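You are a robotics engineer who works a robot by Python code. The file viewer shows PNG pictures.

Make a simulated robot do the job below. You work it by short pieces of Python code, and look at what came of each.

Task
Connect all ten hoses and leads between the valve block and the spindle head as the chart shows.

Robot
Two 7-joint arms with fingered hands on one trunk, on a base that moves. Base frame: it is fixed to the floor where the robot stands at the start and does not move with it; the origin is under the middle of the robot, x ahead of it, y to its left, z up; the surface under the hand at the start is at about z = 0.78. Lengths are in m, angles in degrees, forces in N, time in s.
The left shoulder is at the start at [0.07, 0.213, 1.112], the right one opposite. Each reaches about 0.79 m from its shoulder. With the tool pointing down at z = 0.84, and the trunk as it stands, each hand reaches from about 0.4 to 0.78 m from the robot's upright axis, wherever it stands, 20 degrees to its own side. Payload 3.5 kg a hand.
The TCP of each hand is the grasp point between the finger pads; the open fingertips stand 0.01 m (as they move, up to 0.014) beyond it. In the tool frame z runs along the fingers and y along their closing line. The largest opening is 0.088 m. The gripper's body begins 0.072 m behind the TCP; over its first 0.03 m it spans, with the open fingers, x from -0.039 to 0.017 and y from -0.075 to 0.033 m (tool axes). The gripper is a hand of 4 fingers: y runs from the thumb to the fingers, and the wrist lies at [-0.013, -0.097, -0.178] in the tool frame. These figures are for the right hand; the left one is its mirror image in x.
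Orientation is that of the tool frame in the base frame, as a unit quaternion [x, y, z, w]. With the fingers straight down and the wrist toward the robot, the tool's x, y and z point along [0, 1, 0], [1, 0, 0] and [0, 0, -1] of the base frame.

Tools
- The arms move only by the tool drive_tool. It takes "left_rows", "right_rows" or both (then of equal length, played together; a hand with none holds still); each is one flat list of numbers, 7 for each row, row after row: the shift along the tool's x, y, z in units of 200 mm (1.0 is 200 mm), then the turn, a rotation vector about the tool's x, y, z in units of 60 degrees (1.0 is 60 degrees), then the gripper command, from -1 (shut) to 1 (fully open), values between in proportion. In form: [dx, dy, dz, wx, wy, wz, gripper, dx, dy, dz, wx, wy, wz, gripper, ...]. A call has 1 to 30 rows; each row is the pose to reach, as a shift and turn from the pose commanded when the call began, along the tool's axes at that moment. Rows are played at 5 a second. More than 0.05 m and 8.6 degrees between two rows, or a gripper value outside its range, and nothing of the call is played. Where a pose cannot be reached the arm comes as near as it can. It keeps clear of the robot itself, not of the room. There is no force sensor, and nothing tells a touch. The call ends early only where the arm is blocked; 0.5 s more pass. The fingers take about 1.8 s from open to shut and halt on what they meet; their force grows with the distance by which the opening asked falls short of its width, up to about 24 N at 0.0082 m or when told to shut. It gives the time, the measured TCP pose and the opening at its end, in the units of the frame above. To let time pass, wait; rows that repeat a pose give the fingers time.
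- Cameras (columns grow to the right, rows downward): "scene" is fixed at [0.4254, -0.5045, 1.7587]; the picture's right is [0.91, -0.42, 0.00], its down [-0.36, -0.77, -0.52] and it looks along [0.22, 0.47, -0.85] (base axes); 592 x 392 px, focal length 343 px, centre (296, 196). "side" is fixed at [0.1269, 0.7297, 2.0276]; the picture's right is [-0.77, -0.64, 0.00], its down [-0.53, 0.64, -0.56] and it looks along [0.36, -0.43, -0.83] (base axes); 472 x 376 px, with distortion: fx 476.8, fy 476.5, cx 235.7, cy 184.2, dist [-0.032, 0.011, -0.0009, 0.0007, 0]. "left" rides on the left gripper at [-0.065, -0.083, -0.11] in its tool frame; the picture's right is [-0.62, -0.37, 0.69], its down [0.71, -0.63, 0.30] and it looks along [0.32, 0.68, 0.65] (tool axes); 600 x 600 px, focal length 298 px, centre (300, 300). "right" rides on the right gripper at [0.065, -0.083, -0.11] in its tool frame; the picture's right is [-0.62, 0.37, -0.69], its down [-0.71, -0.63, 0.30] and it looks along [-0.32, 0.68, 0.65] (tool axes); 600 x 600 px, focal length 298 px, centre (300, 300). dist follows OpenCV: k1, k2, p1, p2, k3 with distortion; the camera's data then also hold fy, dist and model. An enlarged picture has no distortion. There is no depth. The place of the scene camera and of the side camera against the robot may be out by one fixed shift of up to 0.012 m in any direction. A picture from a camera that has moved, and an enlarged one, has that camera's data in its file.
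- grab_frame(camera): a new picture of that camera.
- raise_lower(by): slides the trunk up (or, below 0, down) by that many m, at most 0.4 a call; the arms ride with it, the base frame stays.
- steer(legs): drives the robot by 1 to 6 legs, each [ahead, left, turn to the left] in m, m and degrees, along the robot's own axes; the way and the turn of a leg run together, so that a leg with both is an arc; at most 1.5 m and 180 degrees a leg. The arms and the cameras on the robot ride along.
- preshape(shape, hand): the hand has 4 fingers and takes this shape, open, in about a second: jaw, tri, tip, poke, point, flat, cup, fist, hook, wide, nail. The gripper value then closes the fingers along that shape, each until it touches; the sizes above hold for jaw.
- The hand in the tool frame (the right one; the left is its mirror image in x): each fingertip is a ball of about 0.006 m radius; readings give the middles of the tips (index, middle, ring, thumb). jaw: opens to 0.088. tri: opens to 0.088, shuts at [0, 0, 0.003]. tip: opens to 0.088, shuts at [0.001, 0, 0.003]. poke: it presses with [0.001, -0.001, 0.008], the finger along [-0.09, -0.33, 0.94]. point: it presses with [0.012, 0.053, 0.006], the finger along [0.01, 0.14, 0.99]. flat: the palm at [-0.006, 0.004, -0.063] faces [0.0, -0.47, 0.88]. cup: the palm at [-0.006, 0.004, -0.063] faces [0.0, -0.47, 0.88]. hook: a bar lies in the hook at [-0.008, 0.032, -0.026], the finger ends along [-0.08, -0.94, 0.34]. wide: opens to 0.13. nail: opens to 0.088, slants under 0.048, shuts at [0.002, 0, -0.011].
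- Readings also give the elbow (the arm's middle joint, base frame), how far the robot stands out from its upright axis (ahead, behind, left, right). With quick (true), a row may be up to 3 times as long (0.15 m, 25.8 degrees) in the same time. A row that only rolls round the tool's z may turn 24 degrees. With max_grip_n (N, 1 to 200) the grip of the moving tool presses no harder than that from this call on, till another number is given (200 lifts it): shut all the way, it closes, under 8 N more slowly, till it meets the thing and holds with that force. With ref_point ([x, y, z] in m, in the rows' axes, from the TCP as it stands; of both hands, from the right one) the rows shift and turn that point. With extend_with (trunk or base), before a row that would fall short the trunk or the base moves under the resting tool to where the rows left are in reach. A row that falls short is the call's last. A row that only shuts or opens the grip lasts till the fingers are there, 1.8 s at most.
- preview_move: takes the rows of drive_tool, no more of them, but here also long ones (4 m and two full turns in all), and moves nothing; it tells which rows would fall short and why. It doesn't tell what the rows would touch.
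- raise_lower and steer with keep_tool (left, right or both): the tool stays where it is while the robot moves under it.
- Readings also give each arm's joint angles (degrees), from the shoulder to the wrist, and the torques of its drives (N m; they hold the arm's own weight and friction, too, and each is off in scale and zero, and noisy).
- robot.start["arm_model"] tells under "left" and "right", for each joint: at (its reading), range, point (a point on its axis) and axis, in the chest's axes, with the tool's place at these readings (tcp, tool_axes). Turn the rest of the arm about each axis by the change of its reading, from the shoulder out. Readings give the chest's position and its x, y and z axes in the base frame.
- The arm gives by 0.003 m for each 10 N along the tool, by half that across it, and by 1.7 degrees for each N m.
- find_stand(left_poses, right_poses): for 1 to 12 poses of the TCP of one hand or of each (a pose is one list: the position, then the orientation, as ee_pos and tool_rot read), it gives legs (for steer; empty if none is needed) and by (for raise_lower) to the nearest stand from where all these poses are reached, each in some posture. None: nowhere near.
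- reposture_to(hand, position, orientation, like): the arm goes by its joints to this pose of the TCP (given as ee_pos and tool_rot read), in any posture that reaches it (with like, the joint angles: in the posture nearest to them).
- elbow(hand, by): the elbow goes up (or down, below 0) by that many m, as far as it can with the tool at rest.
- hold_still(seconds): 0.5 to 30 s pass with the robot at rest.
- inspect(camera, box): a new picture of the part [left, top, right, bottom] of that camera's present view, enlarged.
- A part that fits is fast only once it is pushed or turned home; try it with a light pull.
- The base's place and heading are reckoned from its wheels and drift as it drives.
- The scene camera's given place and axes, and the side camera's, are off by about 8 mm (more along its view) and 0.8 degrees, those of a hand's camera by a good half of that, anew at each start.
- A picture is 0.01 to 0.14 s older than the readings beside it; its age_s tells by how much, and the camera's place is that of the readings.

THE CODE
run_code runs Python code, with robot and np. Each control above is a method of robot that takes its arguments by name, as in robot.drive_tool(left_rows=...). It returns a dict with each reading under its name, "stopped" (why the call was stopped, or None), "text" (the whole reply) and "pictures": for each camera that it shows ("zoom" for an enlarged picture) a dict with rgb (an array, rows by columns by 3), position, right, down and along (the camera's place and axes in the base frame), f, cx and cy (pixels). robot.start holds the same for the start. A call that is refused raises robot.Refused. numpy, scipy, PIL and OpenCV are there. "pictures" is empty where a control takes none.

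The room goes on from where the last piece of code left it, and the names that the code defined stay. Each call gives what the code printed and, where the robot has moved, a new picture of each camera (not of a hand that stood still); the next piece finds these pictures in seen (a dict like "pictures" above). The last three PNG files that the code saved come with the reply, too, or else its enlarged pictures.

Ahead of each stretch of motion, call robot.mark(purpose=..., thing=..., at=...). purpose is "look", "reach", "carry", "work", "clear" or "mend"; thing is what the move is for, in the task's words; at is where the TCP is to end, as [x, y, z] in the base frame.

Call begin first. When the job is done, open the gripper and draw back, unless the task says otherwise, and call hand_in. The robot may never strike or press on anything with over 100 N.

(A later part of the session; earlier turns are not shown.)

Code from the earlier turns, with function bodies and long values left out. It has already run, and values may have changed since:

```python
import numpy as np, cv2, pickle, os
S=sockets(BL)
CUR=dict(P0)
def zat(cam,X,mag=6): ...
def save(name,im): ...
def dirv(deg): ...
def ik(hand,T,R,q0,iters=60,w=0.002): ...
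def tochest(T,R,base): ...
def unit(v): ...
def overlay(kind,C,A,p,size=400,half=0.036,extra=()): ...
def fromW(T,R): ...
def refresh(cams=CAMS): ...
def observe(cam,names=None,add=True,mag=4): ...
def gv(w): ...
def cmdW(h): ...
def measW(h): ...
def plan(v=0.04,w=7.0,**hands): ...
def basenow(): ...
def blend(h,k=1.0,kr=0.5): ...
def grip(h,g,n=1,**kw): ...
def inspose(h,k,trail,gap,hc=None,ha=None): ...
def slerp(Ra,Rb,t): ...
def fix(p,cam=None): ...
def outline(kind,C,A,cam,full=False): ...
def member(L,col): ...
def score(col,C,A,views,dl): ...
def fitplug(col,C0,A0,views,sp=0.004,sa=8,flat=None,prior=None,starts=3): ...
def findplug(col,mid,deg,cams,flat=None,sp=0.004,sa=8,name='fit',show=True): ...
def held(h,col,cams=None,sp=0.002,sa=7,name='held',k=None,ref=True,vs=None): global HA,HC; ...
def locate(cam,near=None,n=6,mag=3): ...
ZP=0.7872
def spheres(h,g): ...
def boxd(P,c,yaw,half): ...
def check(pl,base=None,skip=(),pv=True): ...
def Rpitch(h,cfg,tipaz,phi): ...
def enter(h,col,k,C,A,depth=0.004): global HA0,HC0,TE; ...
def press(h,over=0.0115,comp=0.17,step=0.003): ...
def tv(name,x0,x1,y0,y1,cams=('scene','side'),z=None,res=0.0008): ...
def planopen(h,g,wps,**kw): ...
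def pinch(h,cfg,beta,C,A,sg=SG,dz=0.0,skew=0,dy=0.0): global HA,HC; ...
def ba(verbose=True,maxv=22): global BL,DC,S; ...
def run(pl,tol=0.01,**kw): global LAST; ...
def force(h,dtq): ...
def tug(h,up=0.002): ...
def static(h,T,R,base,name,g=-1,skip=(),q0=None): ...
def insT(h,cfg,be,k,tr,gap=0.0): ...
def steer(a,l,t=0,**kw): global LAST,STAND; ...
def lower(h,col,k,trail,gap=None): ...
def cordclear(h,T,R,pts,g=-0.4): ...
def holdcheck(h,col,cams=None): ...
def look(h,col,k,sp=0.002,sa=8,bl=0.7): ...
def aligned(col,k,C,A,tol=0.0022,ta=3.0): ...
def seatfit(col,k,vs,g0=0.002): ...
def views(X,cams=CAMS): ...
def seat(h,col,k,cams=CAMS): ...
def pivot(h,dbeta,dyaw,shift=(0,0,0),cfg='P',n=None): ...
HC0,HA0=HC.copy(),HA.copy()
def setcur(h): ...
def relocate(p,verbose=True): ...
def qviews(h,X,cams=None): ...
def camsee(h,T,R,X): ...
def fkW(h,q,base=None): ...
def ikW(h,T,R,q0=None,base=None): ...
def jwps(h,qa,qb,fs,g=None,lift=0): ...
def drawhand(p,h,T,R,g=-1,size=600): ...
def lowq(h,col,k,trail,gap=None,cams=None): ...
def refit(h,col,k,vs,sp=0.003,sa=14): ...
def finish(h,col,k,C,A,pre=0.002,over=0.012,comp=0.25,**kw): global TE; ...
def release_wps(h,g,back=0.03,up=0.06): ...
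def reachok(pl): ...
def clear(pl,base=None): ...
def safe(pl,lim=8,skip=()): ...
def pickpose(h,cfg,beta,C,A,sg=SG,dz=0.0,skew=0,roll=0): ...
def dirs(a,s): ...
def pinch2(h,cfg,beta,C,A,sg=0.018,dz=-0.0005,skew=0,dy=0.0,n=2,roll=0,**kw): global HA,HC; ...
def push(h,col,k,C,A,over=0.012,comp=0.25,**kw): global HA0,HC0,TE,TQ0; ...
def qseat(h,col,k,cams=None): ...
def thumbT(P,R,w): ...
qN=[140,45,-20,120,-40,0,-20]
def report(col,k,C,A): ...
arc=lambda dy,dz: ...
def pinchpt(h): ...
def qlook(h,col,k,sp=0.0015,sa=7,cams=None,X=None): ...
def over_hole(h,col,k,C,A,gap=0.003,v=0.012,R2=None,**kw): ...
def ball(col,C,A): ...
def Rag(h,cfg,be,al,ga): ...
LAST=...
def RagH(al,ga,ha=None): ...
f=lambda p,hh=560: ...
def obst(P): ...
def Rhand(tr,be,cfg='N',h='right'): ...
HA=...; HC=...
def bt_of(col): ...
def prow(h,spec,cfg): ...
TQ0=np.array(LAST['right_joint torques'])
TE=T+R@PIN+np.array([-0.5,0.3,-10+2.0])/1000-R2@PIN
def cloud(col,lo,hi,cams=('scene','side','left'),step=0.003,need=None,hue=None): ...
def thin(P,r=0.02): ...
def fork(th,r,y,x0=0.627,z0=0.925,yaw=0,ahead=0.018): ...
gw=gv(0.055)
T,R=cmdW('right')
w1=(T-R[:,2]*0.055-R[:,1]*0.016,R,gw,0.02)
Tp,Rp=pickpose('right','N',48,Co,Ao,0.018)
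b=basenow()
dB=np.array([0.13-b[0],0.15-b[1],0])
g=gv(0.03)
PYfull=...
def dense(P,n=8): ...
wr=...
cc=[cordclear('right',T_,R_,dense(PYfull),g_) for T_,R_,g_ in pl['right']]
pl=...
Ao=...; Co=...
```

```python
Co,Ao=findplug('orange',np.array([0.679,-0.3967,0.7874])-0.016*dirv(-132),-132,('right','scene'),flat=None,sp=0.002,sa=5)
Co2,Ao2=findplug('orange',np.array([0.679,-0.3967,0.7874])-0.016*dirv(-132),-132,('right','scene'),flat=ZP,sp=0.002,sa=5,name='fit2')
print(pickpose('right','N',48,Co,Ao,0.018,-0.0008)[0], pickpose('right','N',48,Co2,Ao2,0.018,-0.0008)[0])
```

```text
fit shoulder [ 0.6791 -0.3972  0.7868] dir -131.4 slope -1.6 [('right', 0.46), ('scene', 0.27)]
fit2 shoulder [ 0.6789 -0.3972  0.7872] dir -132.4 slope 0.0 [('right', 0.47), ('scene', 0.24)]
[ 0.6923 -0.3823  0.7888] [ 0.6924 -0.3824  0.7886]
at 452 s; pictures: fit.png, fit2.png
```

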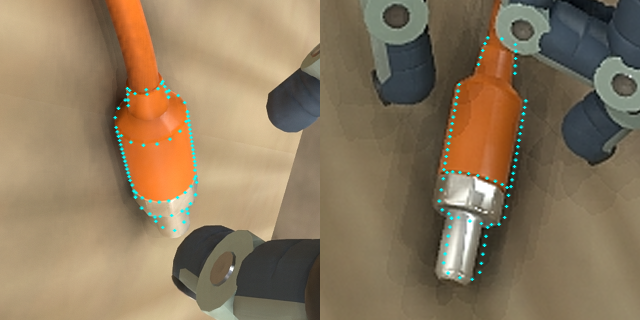

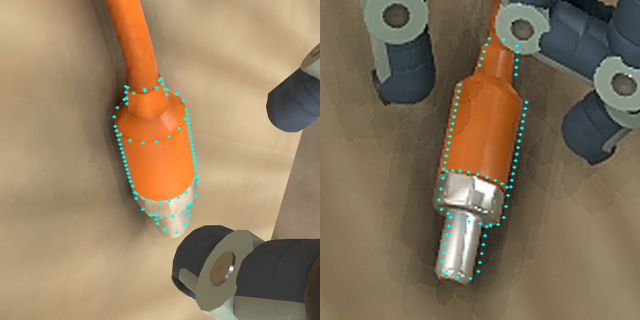

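```python
Cc=np.array([0.679,-0.397,0.7873])
robot.mark(purpose='reach',thing='orange hose plug',at=[0.692,-0.382,0.789])
pinch2('right','N',48,Cc,dirv(-132),sg=0.018,dz=-0.0008,max_grip_n=18)
C,A,vs=qlook('right','orange',None,cams=('right','scene'))
```

```text
right t=453.5 at [ 0.6901 -0.3834  0.7886] off [-2.3 -1.3 -0.1] 0.2 deg open 0.0283 q [ 89.  17.  13.  36.  59.  -8. -27.] cz 1.1078
right t=455.4 at [ 0.6907 -0.382   0.7899] off [-1.7  0.1  1.2] 0.1 deg open 0.0106 q [ 89.  17.  13.  36.  59.  -8. -27.] cz 1.1078
[ 0.0019  0.0121  0.0028  0.0002 -0.0085  0.0016]
   right rings []
held [-0.0145  0.0019  0.0134] [-0.7493  0.0145  0.6621] beta 48.5 pinch at s=-19.1 off [1.3 0.2 1.5] [('right', 0.19), ('scene', 0.27)]
  tips s [-18.1 -17.9] beyond axis [ 1.7 -0.1] side [  9.2 -11.5]
at 455 s; pictures: scene, right, side, held.png
```

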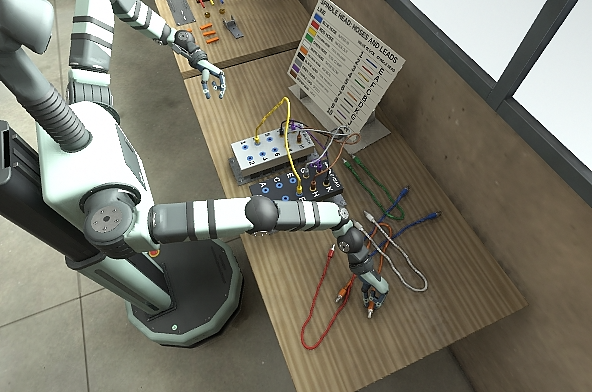

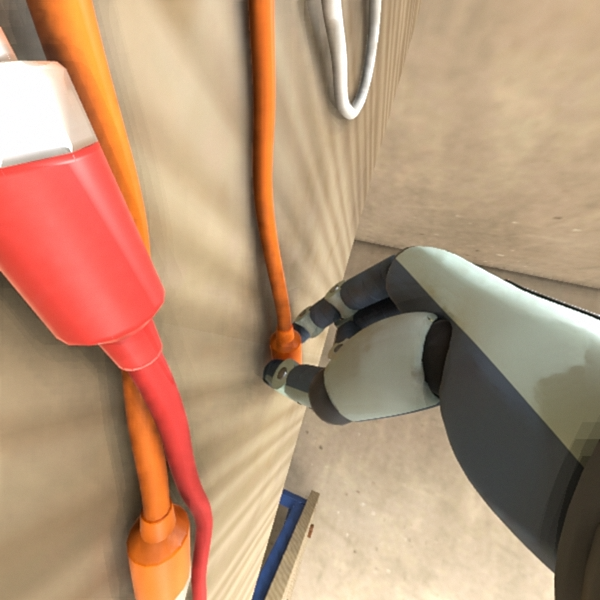

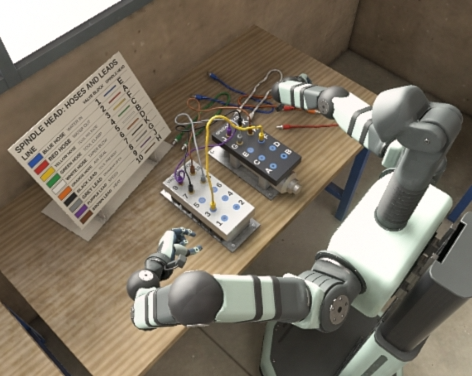

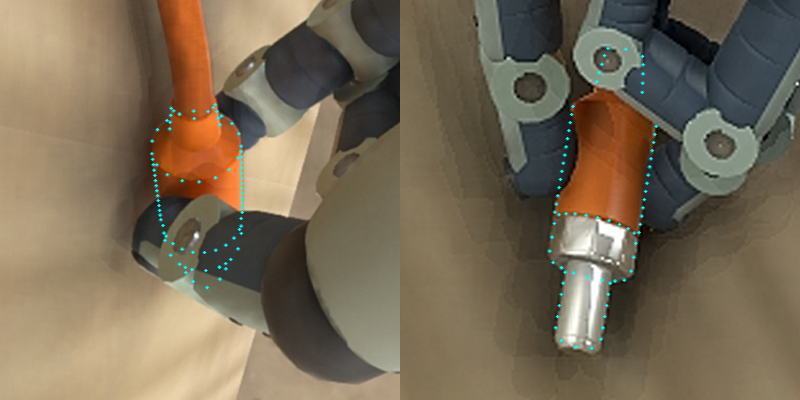

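```python
tv('tv',0.45,1.08,-0.5,0.12,res=0.0009)
b=basenow(); print(b)
for tr in (235,250,265,275):
    for be in (50,75):
        T,R=insT('right','N',be,'D',tr,0.02); static('right',T,R,b,'D tr%d be%d'%(tr,be),q0=qN)
```

```text
[0.1287, 0.1483, 0.2, 1.1078]
D tr235 be50           [145  29  -2 142 -18  50  14] e 0.000 m 2 {}
D tr235 be75           [ 97  70  31 138 -54  37 -43] e 0.000 m 6 {'spindle': (19, 'rdip')}
D tr250 be50           [146  36  -9 136 -31  29  -7] e 0.000 m 8 {}
D tr250 be75           [123  66   7 130 -44  16 -26] e 0.000 m 14 {'spindle': (19, 'rdip')}
D tr265 be50           [145  38 -11 127 -35   8 -14] e 0.000 m 17 {}
D tr265 be75           [126  62   4 119 -42  -5 -18] e 0.000 m 25 {'spindle': (19, 'rpip')}
D tr275 be50           [142  40  -9 120 -35  -5 -17] e 0.000 m 24 {'pF': (20, 'mpip')}
D tr275 be75           [122  60   9 111 -41 -18 -14] e 0.000 m 33 {'spindle': (18, 'rpip'), 'pF': (20, 'idip')}
at 455 s; pictures: tv.png
```

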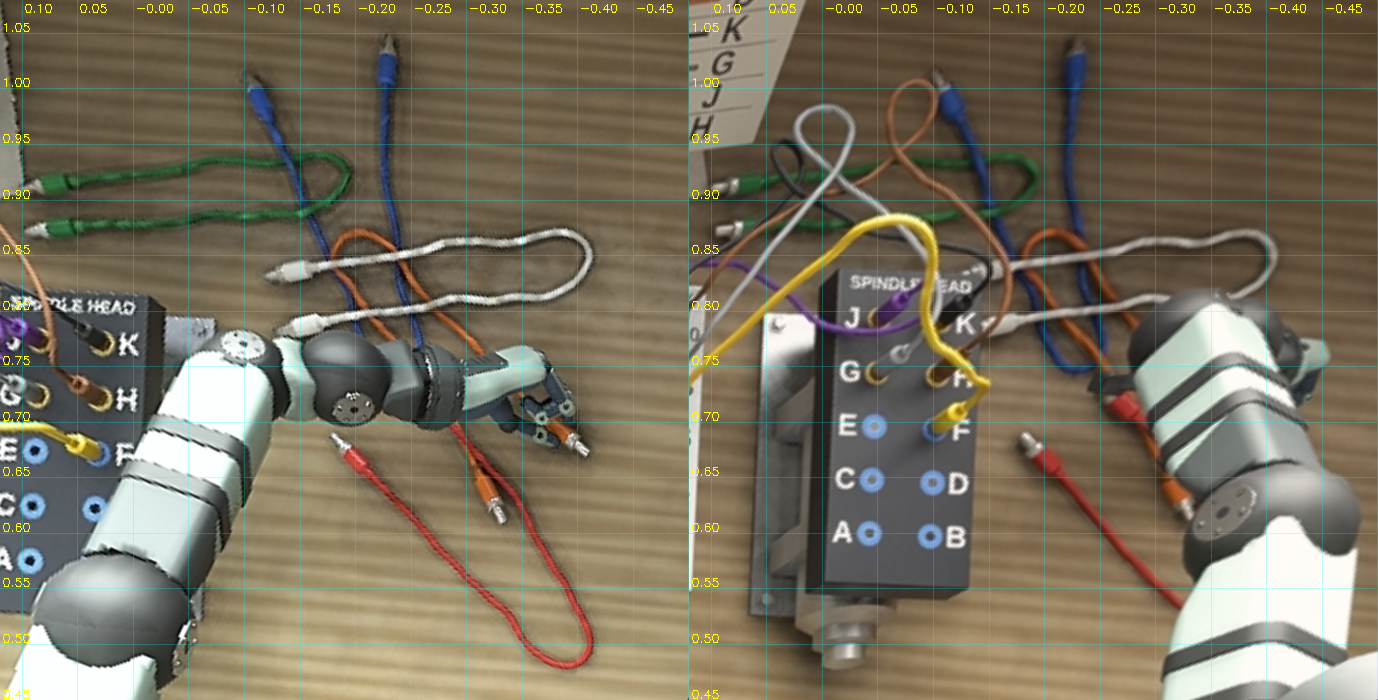

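```python
h='right'
T4,R4=inspose(h,'D',268,0.035)
wps=[([0.675,-0.388,0.815],RagH(229,4)),([0.595,-0.335,0.875],RagH(246,20)),([0.565,-0.21,0.945],RagH(262,55)),([0.59,-0.08,0.965],RagH(268,85)),(T4,R4)]
pl=plan(v=0.035,**{h:wps}); print(T4,safe(pl))
```

```text
right 17 rows; margin (0, 8) err 0.0074 end q [145.  25. -19. 126. -46.   6.  -8.] {'table': (10.5, 'itip', 0), 'pF': (28.6, 'itip', 16)}
[ 0.5976 -0.0268  0.9509] True
at 455 s; pictures: scene, side
```

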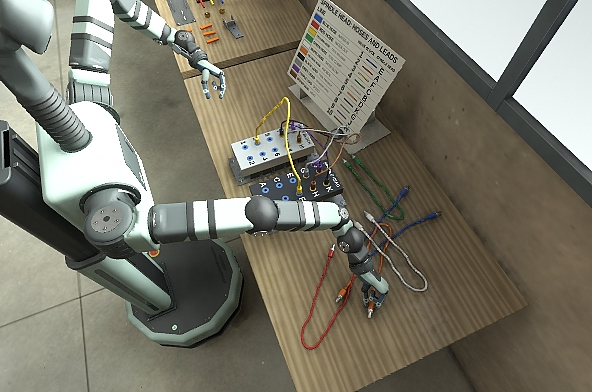

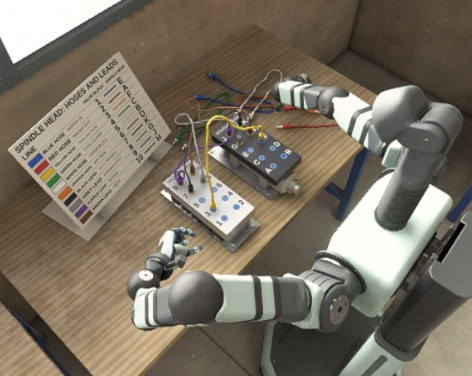

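```python
def qpath(pl,h='right',base=None):
    q=np.array(LAST[h+'_joint angles']); base=base or basenow()
    for i,(T,R,g) in enumerate(pl[h]):
        q,e,m=ik(h,*tochest(*fromW(T,R),base),q,iters=16); print(i,np.round(T,3),np.round(q).astype(int),'e %.4f m %.0f'%(e,m),'wrist',np.round(T+R@[-0.013,-0.097,-0.178],2))
qpath(pl)
print([ (j['range']) for j in robot.start['arm_model']['right']['joints']] if 'joints' in robot.start['arm_model']['right'] else robot.start['arm_model']['right'].keys())
```

```text
0 [ 0.687 -0.385  0.799] [ 93  18  12  43  58  -6 -24] e 0.0000 m 26 wrist [ 0.68 -0.24  0.94]
1 [ 0.67  -0.388  0.82 ] [105  25  13  61  56   2 -20] e 0.0000 m 28 wrist [ 0.66 -0.25  0.97]
2 [ 0.642 -0.376  0.841] [119  32  11  82  52  11 -19] e 0.0000 m 32 wrist [ 0.61 -0.25  1.  ]
3 [ 0.613 -0.356  0.859] [132  38   7  99  48  17 -21] e 0.0000 m 36 wrist [ 0.56 -0.25  1.02]
4 [ 0.595 -0.335  0.875] [143  43   3 109  44  21 -25] e 0.0000 m 27 wrist [ 0.53 -0.25  1.04]
5 [ 0.586 -0.315  0.891] [152  47   0 114  40  18 -29] e 0.0000 m 18 wrist [ 0.51 -0.25  1.07]
6 [ 0.578 -0.293  0.906] [161  49  -5 118  36  13 -31] e 0.0000 m 9 wrist [ 0.49 -0.25  1.09]
7 [ 0.572 -0.269  0.921] [168  48 -11 121  29   9 -32] e 0.0000 m 2 wrist [ 0.48 -0.25  1.1 ]
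8 [ 0.567 -0.244  0.933] [170  40 -20 124  13   3 -29] e 0.0074 m 0 wrist [ 0.47 -0.25  1.11]
9 [ 0.565 -0.218  0.943] [169  33 -27 125  -3   0 -27] e 0.0000 m 1 wrist [ 0.46 -0.25  1.12]
10 [ 0.566 -0.191  0.95 ] [166  29 -31 126 -16  -3 -23] e 0.0000 m 4 wrist [ 0.46 -0.25  1.12]
11 [ 0.572 -0.161  0.956] [162  25 -33 126 -28  -4 -18] e 0.0000 m 8 wrist [ 0.47 -0.24  1.11]
12 [ 0.579 -0.13   0.961] [157  22 -33 125 -39  -4 -13] e 0.0000 m 13 wrist [ 0.48 -0.23  1.11]
13 [ 0.587 -0.098  0.965] [153  23 -31 124 -46  -3 -10] e 0.0000 m 17 wrist [ 0.48 -0.22  1.09]
14 [ 0.592 -0.065  0.963] [150  24 -26 125 -48   0  -9] e 0.0000 m 19 wrist [ 0.49 -0.19  1.08]
15 [ 0.596 -0.037  0.955] [146  24 -21 125 -47   4  -8] e 0.0000 m 19 wrist [ 0.49 -0.17  1.07]
16 [ 0.598 -0.027  0.951] [145  25 -19 126 -46   6  -8] e 0.0000 m 18 wrist [ 0.5  -0.16  1.06]
dict_keys(['at', 'range', 'point', 'axis', 'slides', 'tcp', 'tool_axes'])
at 455 s; pictures: none, as the robot has not moved
```

```python
wps=[([0.675,-0.388,0.812],RagH(229,4)),([0.605,-0.34,0.862],RagH(244,22)),([0.585,-0.215,0.93],RagH(258,62)),([0.595,-0.09,0.958],RagH(266,88)),(T4,R4)]
pl=plan(v=0.035,**{h:wps}); ok=safe(pl); print(ok)
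if ok:
    robot.mark(purpose='carry',thing='orange hose plug to socket D',at=[float(x) for x in T4])
    n=len(pl[h]); k=[i for i,p in enumerate(pl[h]) if p[0][1]>-0.16][0]; print(n,k)
    run({h:pl[h][:k+1]}); rest=pl[h][k+1:]
    C,A,vs=qlook(h,'orange',None,sp=0.002,sa=20)
```

```text
right 17 rows; margin (1, 9) err 0.0000 end q [147.  30. -16. 126. -40.   5.  -9.] {'table': (10.4, 'itip', 0), 'pF': (28.6, 'itip', 16)}
True
17 12
right t=459.1 at [ 0.5899 -0.139   0.9529] off [-1.1 -0.8  0.5] 0.2 deg open 0.0103 q [157.  91.  30. 122.  47.  -2. -36.] cz 1.11
   right rings []
   left rings ['D'][ 0.21  0.2  -0.05 -0.08  0.1   0.06]
held [-0.0152  0.0004  0.0065] [-0.9519 -0.0478  0.3025] beta 72.4 pinch at s=-16.8 off [0.3 0.5 1.1] [('right', 0.24), ('left', 0.25), ('scene', 0.11)]
  tips s [-17.8 -15.4] beyond axis [ 0.8 -0.5] side [  9.8 -10.8]
at 459 s; pictures: scene, right, side, held.png
```

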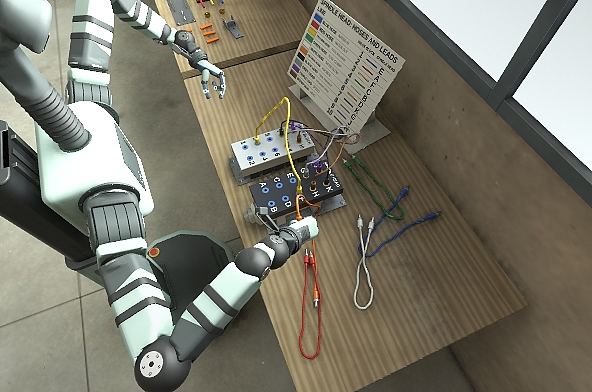

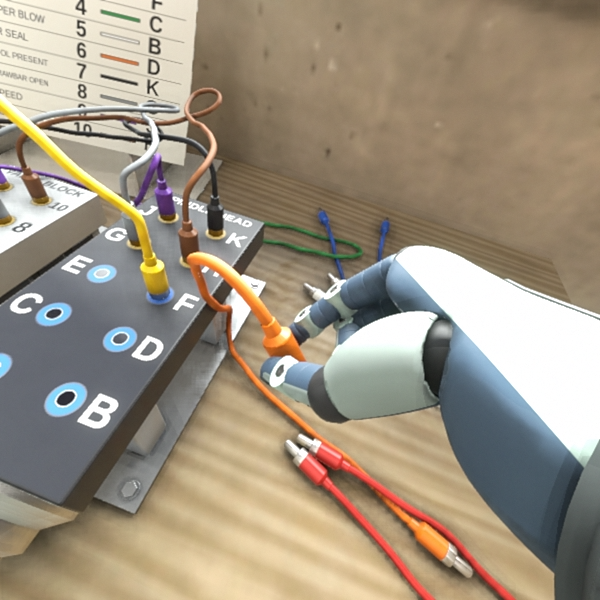

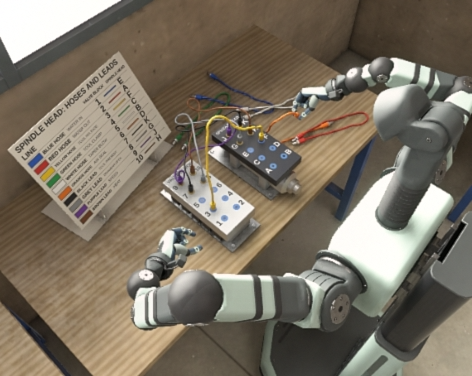

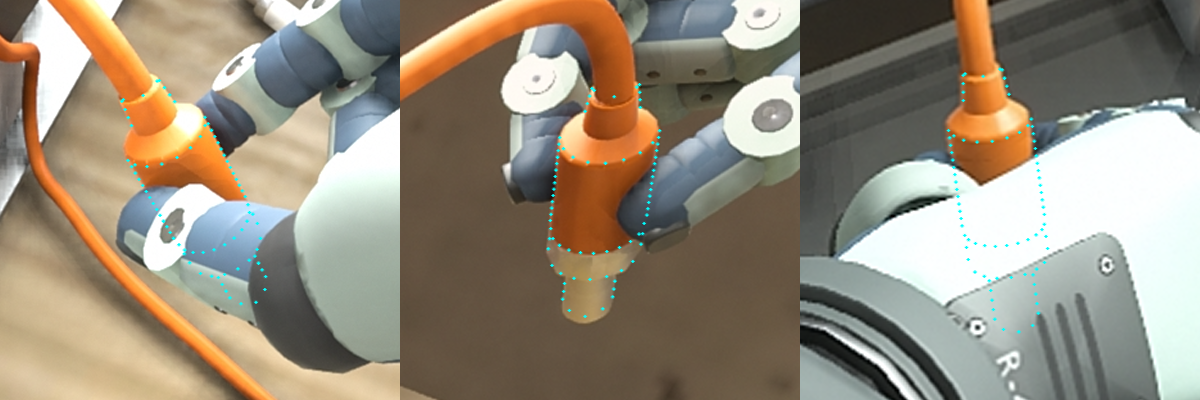

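```python
refresh()
P=cloud('orange',[0.52,-0.36,0.778],[0.80,0.05,1.02],cams=('scene','side','right'),need=3); print(np.round(thin(P,0.025),3))
X=np.array([0.64,-0.08,0.92])
save('z',np.hstack([f(zat('left',X,4),480),f(zat('scene',X,5),480)]))
save('z2',f(zat('side',X,4),560))
print(C,A)
```

```text
[[ 0.566 -0.288  0.79 ]
 [ 0.576 -0.27   0.792]
 [ 0.585 -0.255  0.786]
 [ 0.593 -0.128  0.961]
 [ 0.597 -0.114  0.979]
 [ 0.605 -0.22   0.787]
 [ 0.623 -0.174  0.784]
 [ 0.63  -0.154  0.788]
 [ 0.631 -0.07   0.949]
 [ 0.636 -0.141  0.786]
 [ 0.641 -0.069  0.928]
 [ 0.65  -0.069  0.901]
 [ 0.652 -0.114  0.895]]
[ 0.5901 -0.1464  0.9381] [-0.1408 -0.5628 -0.8145]
at 459 s; pictures: z.png, z2.png
```

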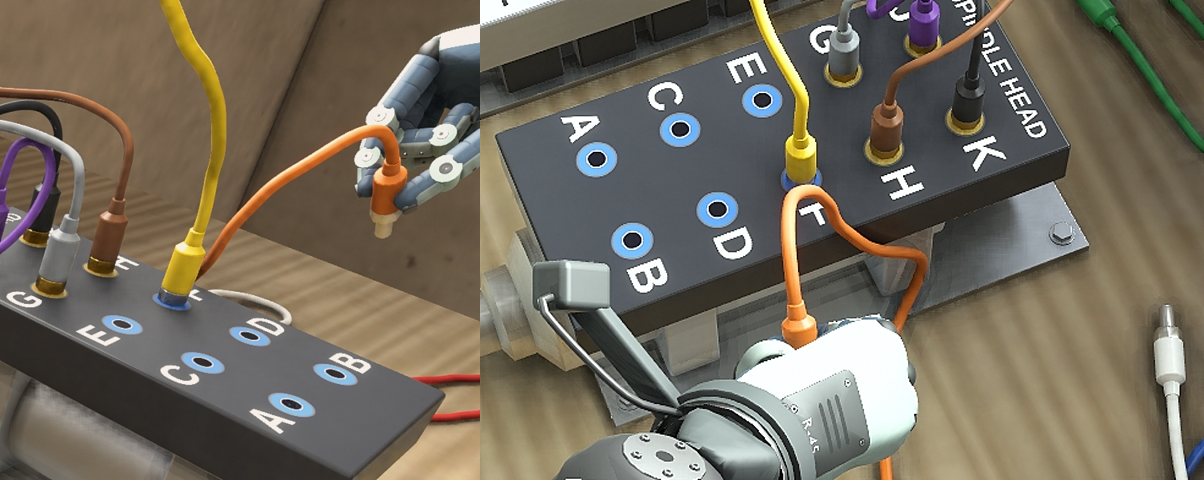

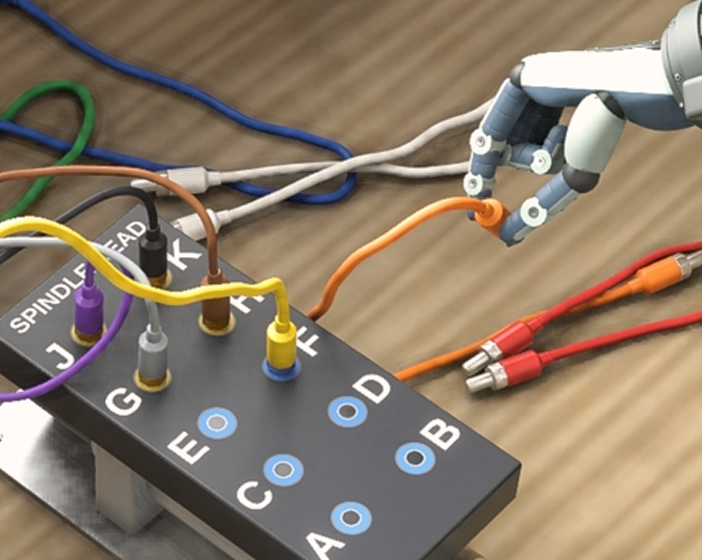

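```python
b=basenow()
for tr in (235,242,250):
    for be,gap in ((75,0.02),(75,0.0),(55,-0.012)):
        T,R=insT('right','N',be,'D',tr,gap); static('right',T,R,b,'D tr%d be%d'%(tr,be),q0=np.array(LAST['right_joint angles']))
    T4,R4=inspose(h,'D',tr,0.03)
    pl=plan(v=0.03,**{h:[([0.592,-0.085,0.962],slerp(cmdW(h)[1],R4,0.6)),(T4,R4)]}); print(tr,safe(pl))
```

```text
D tr235 be75           [167 125 -10 138  -1  35 -50] e 0.000 m 3 {'spindle': (19, 'rdip')}
D tr235 be75           [166 127 -13 136  -4  31 -54] e 0.000 m 4 {'spindle': (-1, 'rdip')}
D tr235 be55           [117  66  26 139 -16  51 -21] e 0.000 m 5 {'spindle': (1, 'rdip')}
right 8 rows; margin (5, 5) err 0.0000 end q [100.  71.  31. 139. -49.  37. -44.] {'spindle': (27.9, 'rdip', 7), 'pF': (27.1, 'itip', 7)}
235 True
D tr242 be75           [167 121  -6 135   7  25 -42] e 0.000 m 3 {'spindle': (19, 'rdip')}
D tr242 be75           [166 123  -8 132   4  22 -47] e 0.000 m 4 {'spindle': (0, 'rdip')}
D tr242 be55           [121  69  24 136 -13  40 -23] e 0.000 m 8 {'spindle': (2, 'rdip')}
right 7 rows; margin (8, 5) err 0.0000 end q [109.  75.  27. 135. -36.  27. -36.] {'spindle': (28.0, 'rdip', 6), 'pF': (26.7, 'itip', 6)}
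242 True
D tr250 be75           [169 117  -5 130  12  13 -38] e 0.000 m 1 {'spindle': (19, 'rdip')}
D tr250 be75           [168 120  -6 128  11  12 -43] e 0.000 m 2 {'spindle': (1, 'rdip'), 'pF': (22, 'itip')}
D tr250 be55           [124  72  23 133  -9  27 -25] e 0.000 m 11 {'spindle': (3, 'rdip'), 'pF': (22, 'itip')}
right 7 rows; margin (13, 4) err 0.0000 end q [113.  79.  29. 131. -26.  15. -31.] {'spindle': (28.2, 'rdip', 6), 'pF': (26.5, 'itip', 6)}
250 True
at 459 s; pictures: scene, side
```

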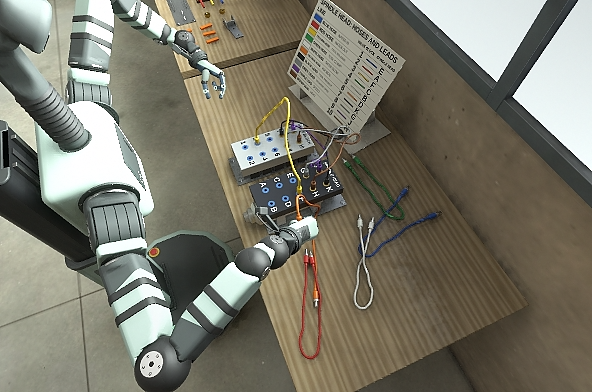

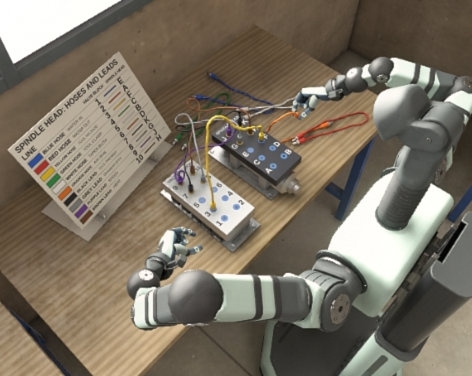

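```python
T4,R4=inspose(h,'D',248,0.028)
pl=plan(v=0.025,**{h:[([0.592,-0.085,0.96],slerp(cmdW(h)[1],R4,0.6)),(T4,R4)]})
if safe(pl):
    run(pl); C,A,vs=qlook(h,'orange','D',sp=0.002,sa=14); report('orange','D',C,A)
```

```text
right 7 rows; margin (12, 4) err 0.0000 end q [112.  78.  28. 132. -29.  18. -32.] {'spindle': (26.2, 'rdip', 6), 'pF': (26.3, 'itip', 6)}
right t=461.1 at [ 0.596  -0.0281  0.9408] off [-1.5 -0.5  0.3] 0.2 deg open 0.0102 q [121.  74.  15. 133. -35.  18. -32.] cz 1.11
   right rings ['A', 'B', 'C', 'E'][-1.99 -0.57  0.8  -0.01 -0.04  0.06]
   left rings ['A', 'B', 'C', 'D', 'E'][ 0.19  0.46 -0.56 -0.08  0.09 -0.01]
held [-0.0147  0.001   0.0059] [-0.9622 -0.0096  0.2722] beta 74.2 pinch at s=-16.1 off [0.3 0.5 1. ] [('right', 0.19), ('left', 0.4), ('scene', 0.16)]
  tip - socket [ 0.7 -1.2 14.7] shoulder - socket [ 0.4 -0.6 28.7] tilt [ 1.4 -2.5]
  tips s [-17.2 -15.7] beyond axis [ 0.6 -0.4] side [  9.7 -11. ]
  ball [ 0.7 -1.1] bottom 12.6 lean 2.9
at 462 s; pictures: scene, right, side, held.png
```

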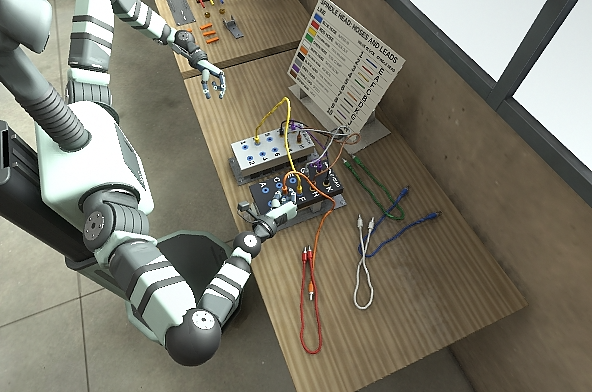

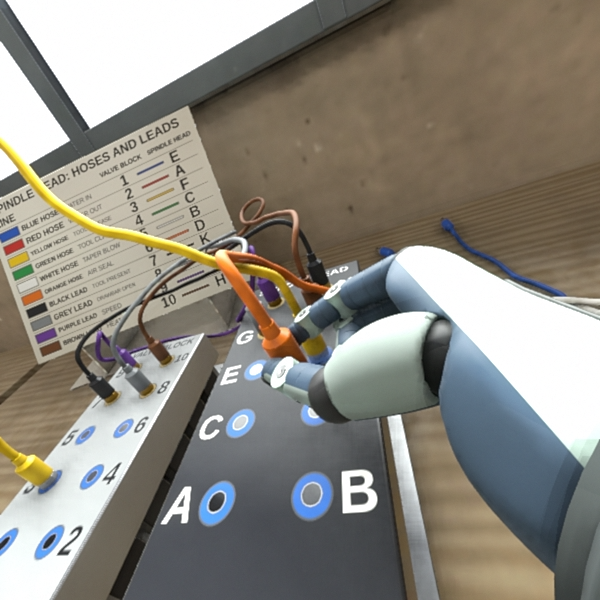

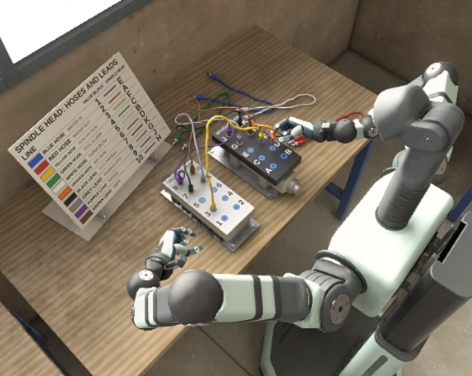

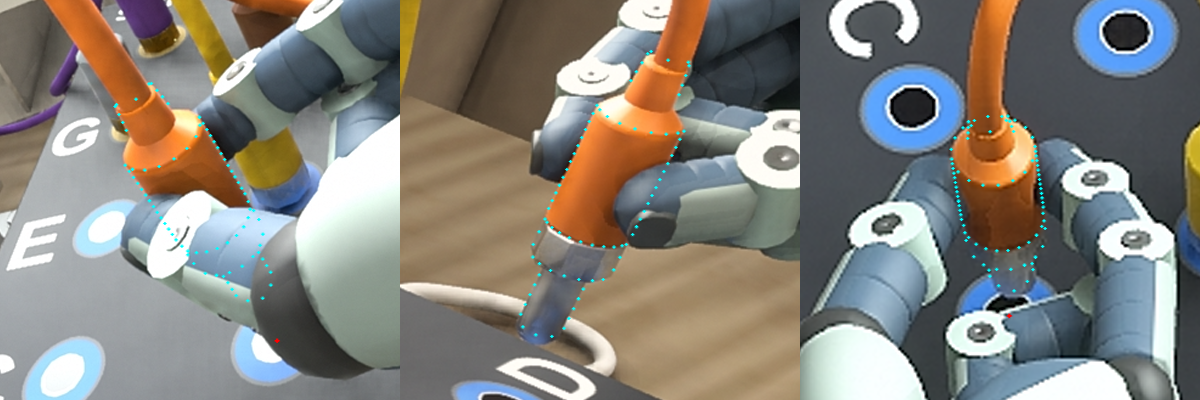

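```python
over_hole(h,'orange','D',C,A,gap=0.003)
C,A,vs=qlook(h,'orange','D',sp=0.001,sa=5); report('orange','D',C,A)
sp_=[(0,0,-3,0),(0,0,-6,0),(0,0,-9,-2),(0,0,-12,-5),(0,0,-15,-9),(0,0,-18,-13),(0,0,-21,-16),(0,0,-24,-18),(0,0,-27,-19)]
check(prow(h,sp_,'N'))
```

```text
right 2 rows; margin (13, 0) err 0.0000 end q [115.  72.  18. 131. -38.  18. -33.] {'spindle': (16.5, 'rdip', 1), 'pF': (26.4, 'itip', 0)}
right t=462.4 at [ 0.5957 -0.0264  0.9307] off [-1.1 -0.  -0.2] 0.1 deg open 0.0102 q [117.  72.  16. 132. -39.  18. -33.] cz 1.11
   right rings ['A', 'B', 'C', 'E'][-0.51 -0.73 -0.09  0.06 -0.01  0.05]
   left rings ['A', 'B', 'C', 'D', 'E'][ 0.09  0.48 -0.43 -0.08  0.11 -0.  ]
held [-0.0153  0.0007  0.0061] [-0.9604 -0.0113  0.2783] beta 73.8 pinch at s=-16.8 off [0.3 0.8 1.1] [('right', 0.18), ('left', 0.39), ('scene', 0.17)]
  tip - socket [-0.2  0.1  4.4] shoulder - socket [-0.6  0.7 18.4] tilt [ 1.4 -2.1]
  tips s [-17.5 -15.9] beyond axis [1.2 0.3] side [ 10.2 -10.5]
  ball [-0.3  0.2] bottom 2.3 lean 2.6
right 9 rows; margin (10, 5) err 0.0000 end q [124.  70.  21. 134. -12.  31. -29.] {'spindle': (0.6, 'ttip', 8), 'pF': (23.2, 'itip', 1)}
every row is in reach
at 463 s; pictures: scene, right, side, held.png
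```

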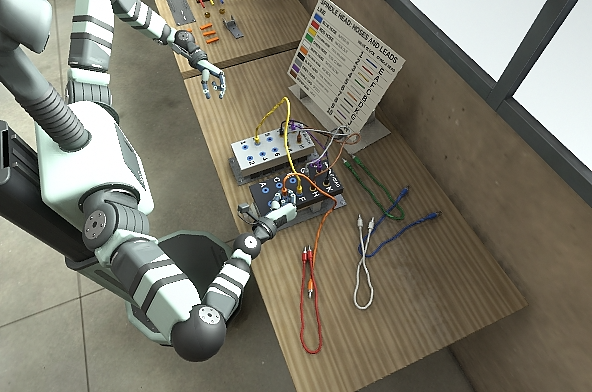

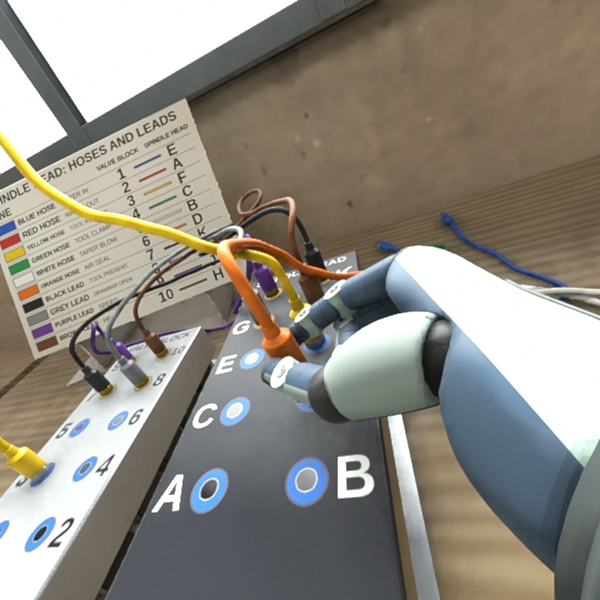

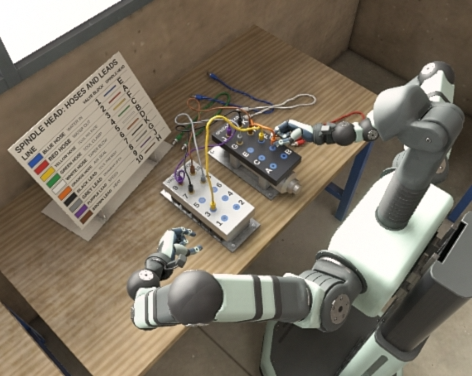

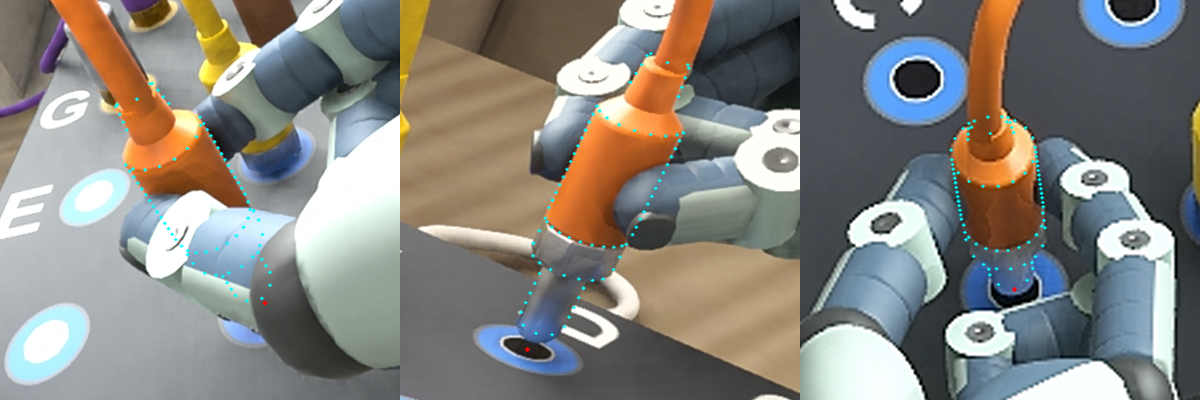

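```python
def pushp(h,col,k,C,A,cfg,pitch,over=0.011,**kw):
    """straight push with righting of the plug and the wrist rising by `pitch` degrees"""
    global TE,TQ0,HC0,HA0
    HC0,HA0=HC.copy(),HA.copy(); T,R=cmdW(h); pin=C-0.017*A; lat=(S[k]-pin)[:2]*1000; gap=(C[2]-S[k][2]-0.0005)*1000+ (1+A[2])*-17
    tot=gap+over*1000; n=int(np.ceil(tot/3.0)); b=(ball(col,C,A)-S[k])*1000; z0=max(0,b[2]-4)
    sp=[]
    for i in range(1,n+1):
        z=tot*i/n; fr=np.clip((z-z0-2)/7,0,1); l=-b[:2]*min(1,z/max(z0,1))*(1-fr)+lat*fr
        sp.append((l[0],l[1],-z,-pitch*np.clip((z-z0-4)/(tot-z0-7),0,1)))
    pl=prow(h,sp,cfg); TE=pl[h][-1][0]+[0,0,over]; TQ0=np.array(LAST[h+'_joint torques'])
    if not reachok(pl): print('not in reach'); return False
    robot.mark(purpose='work',thing='push %s hose plug into %s'%(col,k),at=[float(x) for x in TE])
    ok=run(pl,tol=0.025,**kw); print('force on hand',np.round(force(h,np.array(LAST[h+'_joint torques'])-TQ0),1)); return ok
pushp(h,'orange','D',C,A,'N',19,over=0.011,max_grip_n=20)
C,A,vs=qseat(h,'orange','D')
```

```text
right t=465.5 at [ 0.6031 -0.0287  0.907 ] off [ 5.2 -1.3  4.1] 0.8 deg open 0.0097 q [130.  65.  12. 134. -19.  32. -28.] cz 1.1088
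force on hand [13.  -0.6  4.1]
   right rings ['A', 'B', 'C', 'D', 'E'][ 1.21 -0.48 -0.28  0.02  0.04  0.01]
   left rings ['A', 'B', 'C', 'D', 'E'][ 0.01  0.66 -0.4  -0.06  0.11 -0.  ]
seat orange D gap 4.5 xy [-0.  -0.5] top leans [-0.9 -5.3] [('right', 0.1), ('left', 0.08), ('scene', 0.08)]
at 467 s; pictures: scene, right, side, seat.png
```

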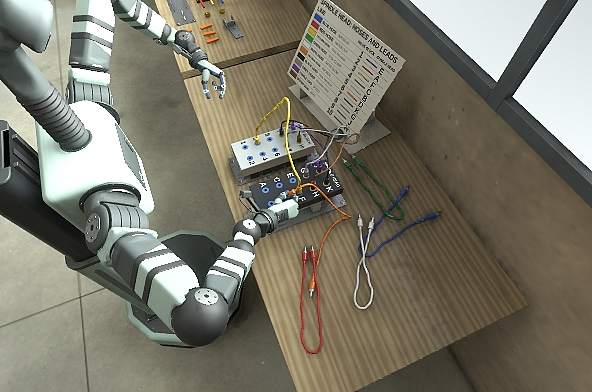

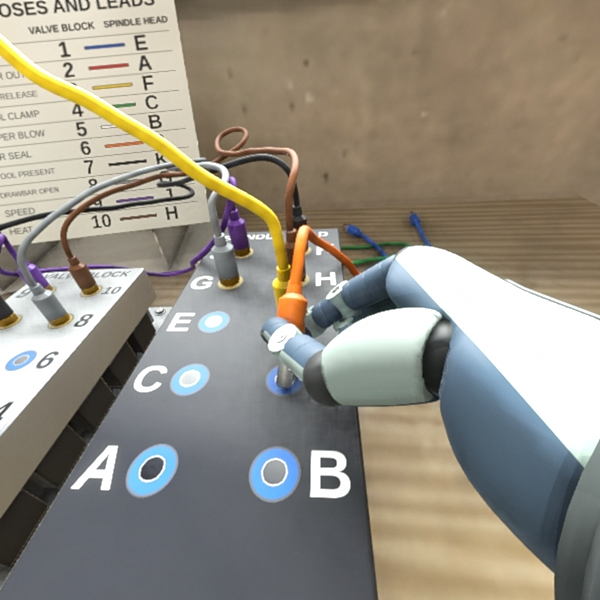

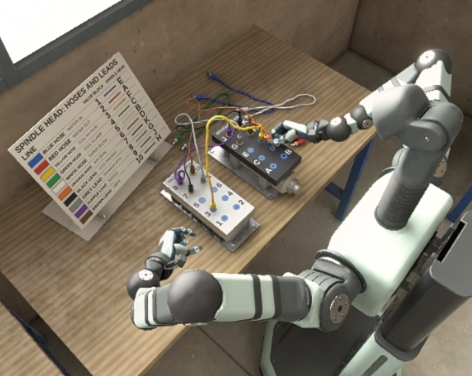

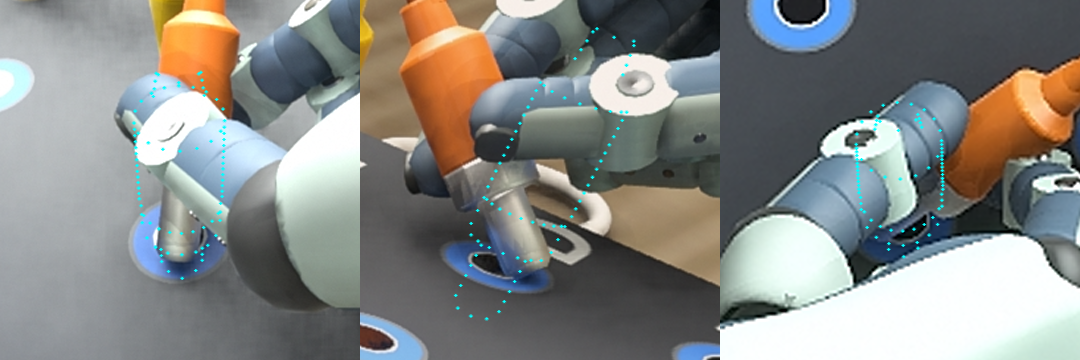

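```python
vs=qviews(h,S['D']+[0.008,0,0.015])
best=None
for a in ([-0.6,-0.1,-0.78],[-0.7,0.1,-0.7],[-0.5,-0.3,-0.8]):
    a=unit(a); C1,A1,sc=fitplug('orange',S['D']+[-0.002,-0.002,0.003]-0.013*a,a,vs,0.004,12)
    print(C1-S['D'],A1,sc)
    if best is None or sum(sc)>best[0]: best=(sum(sc),C1,A1)
_,C,A=best; report('orange','D',C,A)
save('fit',np.hstack([overlay('hose',C,A,p,440) for p,w in vs]))
Tm,Rm=measW(h); ft=np.array(LAST[h+'_fingertips']); print(np.round((Tm+ft@Rm.T-S['D'])*1000,1))
e=Tm+ft[[0,3]]@Rm.T-C; print('s',e@A*1000,'radial',np.round((e-np.outer(e@A,A))*1000,1))
save('z',np.hstack([f(zat('right',S['D']+[0,0,0.02],2.5),500),f(zat('left',S['D']+[0,0,0.02],6),500)]))
save('z2',np.hstack([f(zat('scene',S['D']+[0.02,0,0.02],6),440),f(zat('side',S['D']+[0.02,0,0.02],6),440)]))
```

```text
right rings ['B', 'C', 'D', 'E'][ 1.21 -0.47 -0.35  0.03  0.04  0.01]
   left rings ['A', 'B', 'C', 'D', 'E'][-0.01  0.65 -0.42 -0.06  0.11 -0.  ]
[ 0.0053 -0.0019  0.0112] [-0.7461  0.1475 -0.6493] [0.2, 0.3, 0.24]
[ 0.0053 -0.0019  0.0112] [-0.7463  0.1476 -0.649 ] [0.19, 0.3, 0.24]
[ 0.0053 -0.0019  0.0112] [-0.7458  0.147  -0.6497] [0.2, 0.3, 0.23]
  ball [-3.7 -0.1] bottom -0.6 lean 49.5
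[[ 18.3  -5.4   9.9]
 [-15.4 -41.4  33.8]
 [-21.1 -54.   26.1]
 [ 11.    1.1  25.1]]
s [ -9.3584 -12.8634] radial [[ 6.  -2.1 -7.4]
 [-3.9  4.9  5.6]]
at 467 s; pictures: fit.png, z.png, z2.png
```

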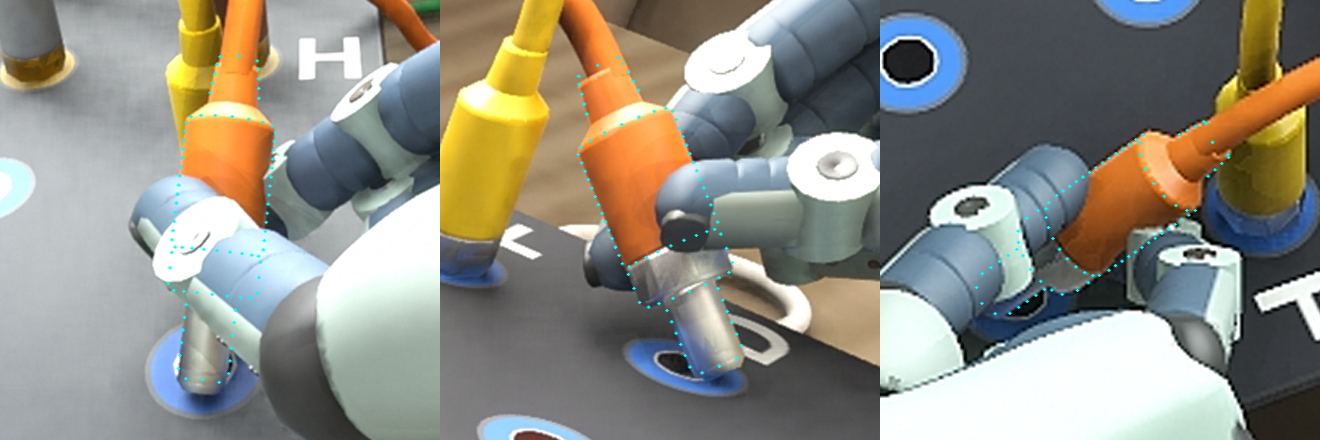

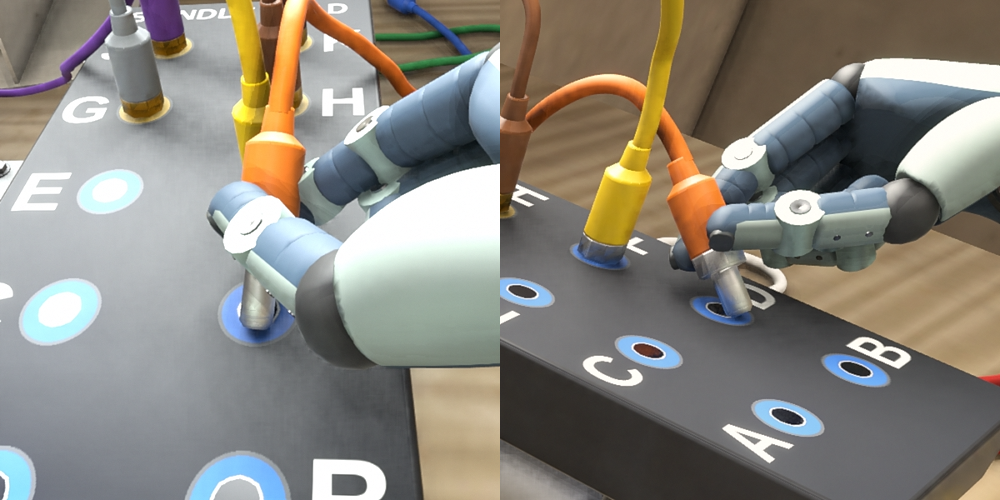

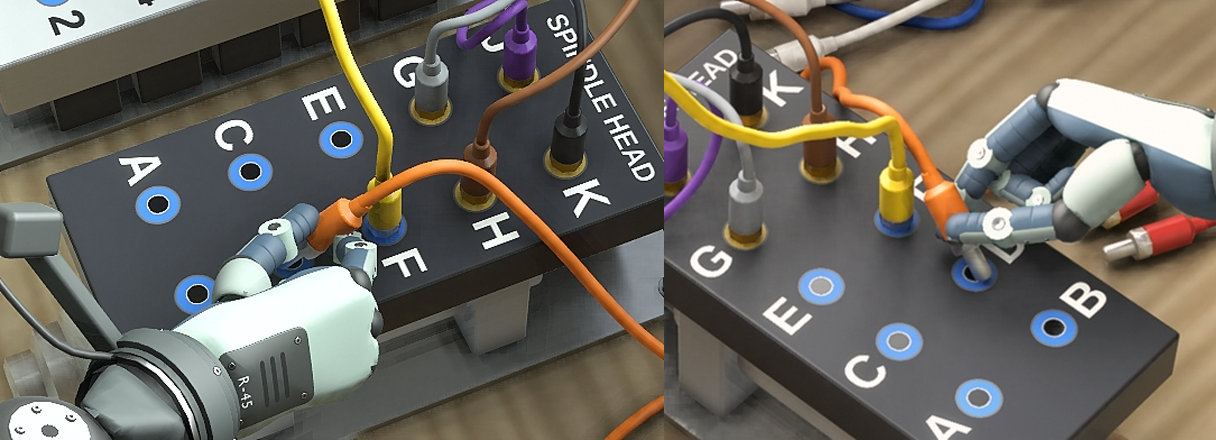

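```python
t=dirv(158)
robot.mark(purpose='mend',thing='right the orange plug over socket D',at=[0.595,-0.026,0.923])
sp_=[(t[0]*l,t[1]*l,z,a) for l,z,a in [(0.8,3,0),(1.6,6,1),(2.4,9,2),(3,12,3),(3.2,15,4),(3.2,18,5),(3.2,20,5)]]
run(prow(h,sp_,'N'),tol=0.025,max_grip_n=18); print(np.round(force(h,np.array(LAST[h+'_joint torques'])-TQ0),1))
def fitfree(h,col,k,guesses,cams=None,sp=0.004,sa=12,tip=None):
    """fit a plug whose tip is near socket k, from several lean guesses"""
    global HC,HA
    vs=qviews(h,S[k]+[0,0,0.018],cams); best=None
    tip=S[k]+[0,0,0.002] if tip is None else tip
    for a in guesses:
        a=unit(a); C1,A1,sc=fitplug(col,tip-0.013*a,a,vs,sp,sa)
        if best is None or sum(sc)>best[0]: best=(sum(sc),C1,A1,sc)
    _,C,A,sc=best; print('shoulder',np.round((C-S[k])*1000,1),'A',np.round(A,3),sc); report(col,k,C,A)
    save('fit',np.hstack([overlay('hose',C,A,p,420) for p,w in vs]))
    Tm,Rm=measW(h); ft=np.array(LAST[h+'_fingertips'])[[0,3]]; print('  tips',np.round((Tm+ft@Rm.T-S[k])*1000,1).tolist())
    e=Tm+ft@Rm.T-C; u=unit(Rm[:,2]-(Rm[:,2]@A)*A); print('  s',np.round(e@A*1000,1),'beyond',np.round(e@u*1000,1))
    T,R=cmdW(h); HC=(C-T)@R; HA=A@R; print('  HA',np.round(HA,2)); return C,A,vs
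C,A,vs=fitfree(h,'orange','D',[[-0.5,0.1,-0.85],[-0.2,0,-1],[0,-0.2,-1]])
```

```text
right t=468.5 at [ 0.5939 -0.0262  0.9236] off [-1.   0.   0.9] 0.2 deg open 0.0102 q [132.  69.  11. 136. -20.  28. -29.] cz 1.11
[-7.4 -5.   3.7]
   right rings ['A', 'B', 'C', 'E'][-0.36 -0.58  1.53 -0.   -0.1  -0.05]
   left rings ['A', 'B', 'C', 'D', 'E'][ 0.11  0.51 -0.49 -0.08  0.1  -0.01]
shoulder [-4.8  0.2 18.2] A [-0.367 -0.064 -0.928] [0.24, 0.35, 0.12]
  ball [-9.2 -0.6] bottom 3.0 lean 21.9
  tips [[7.4, -0.9, 27.0], [-8.5, 7.0, 33.1]]
  s [-12.6 -12.9] beyond [2.6 0.4]
  HA [-0.88 -0.36  0.31]
at 470 s; pictures: scene, right, side, fit.png
```

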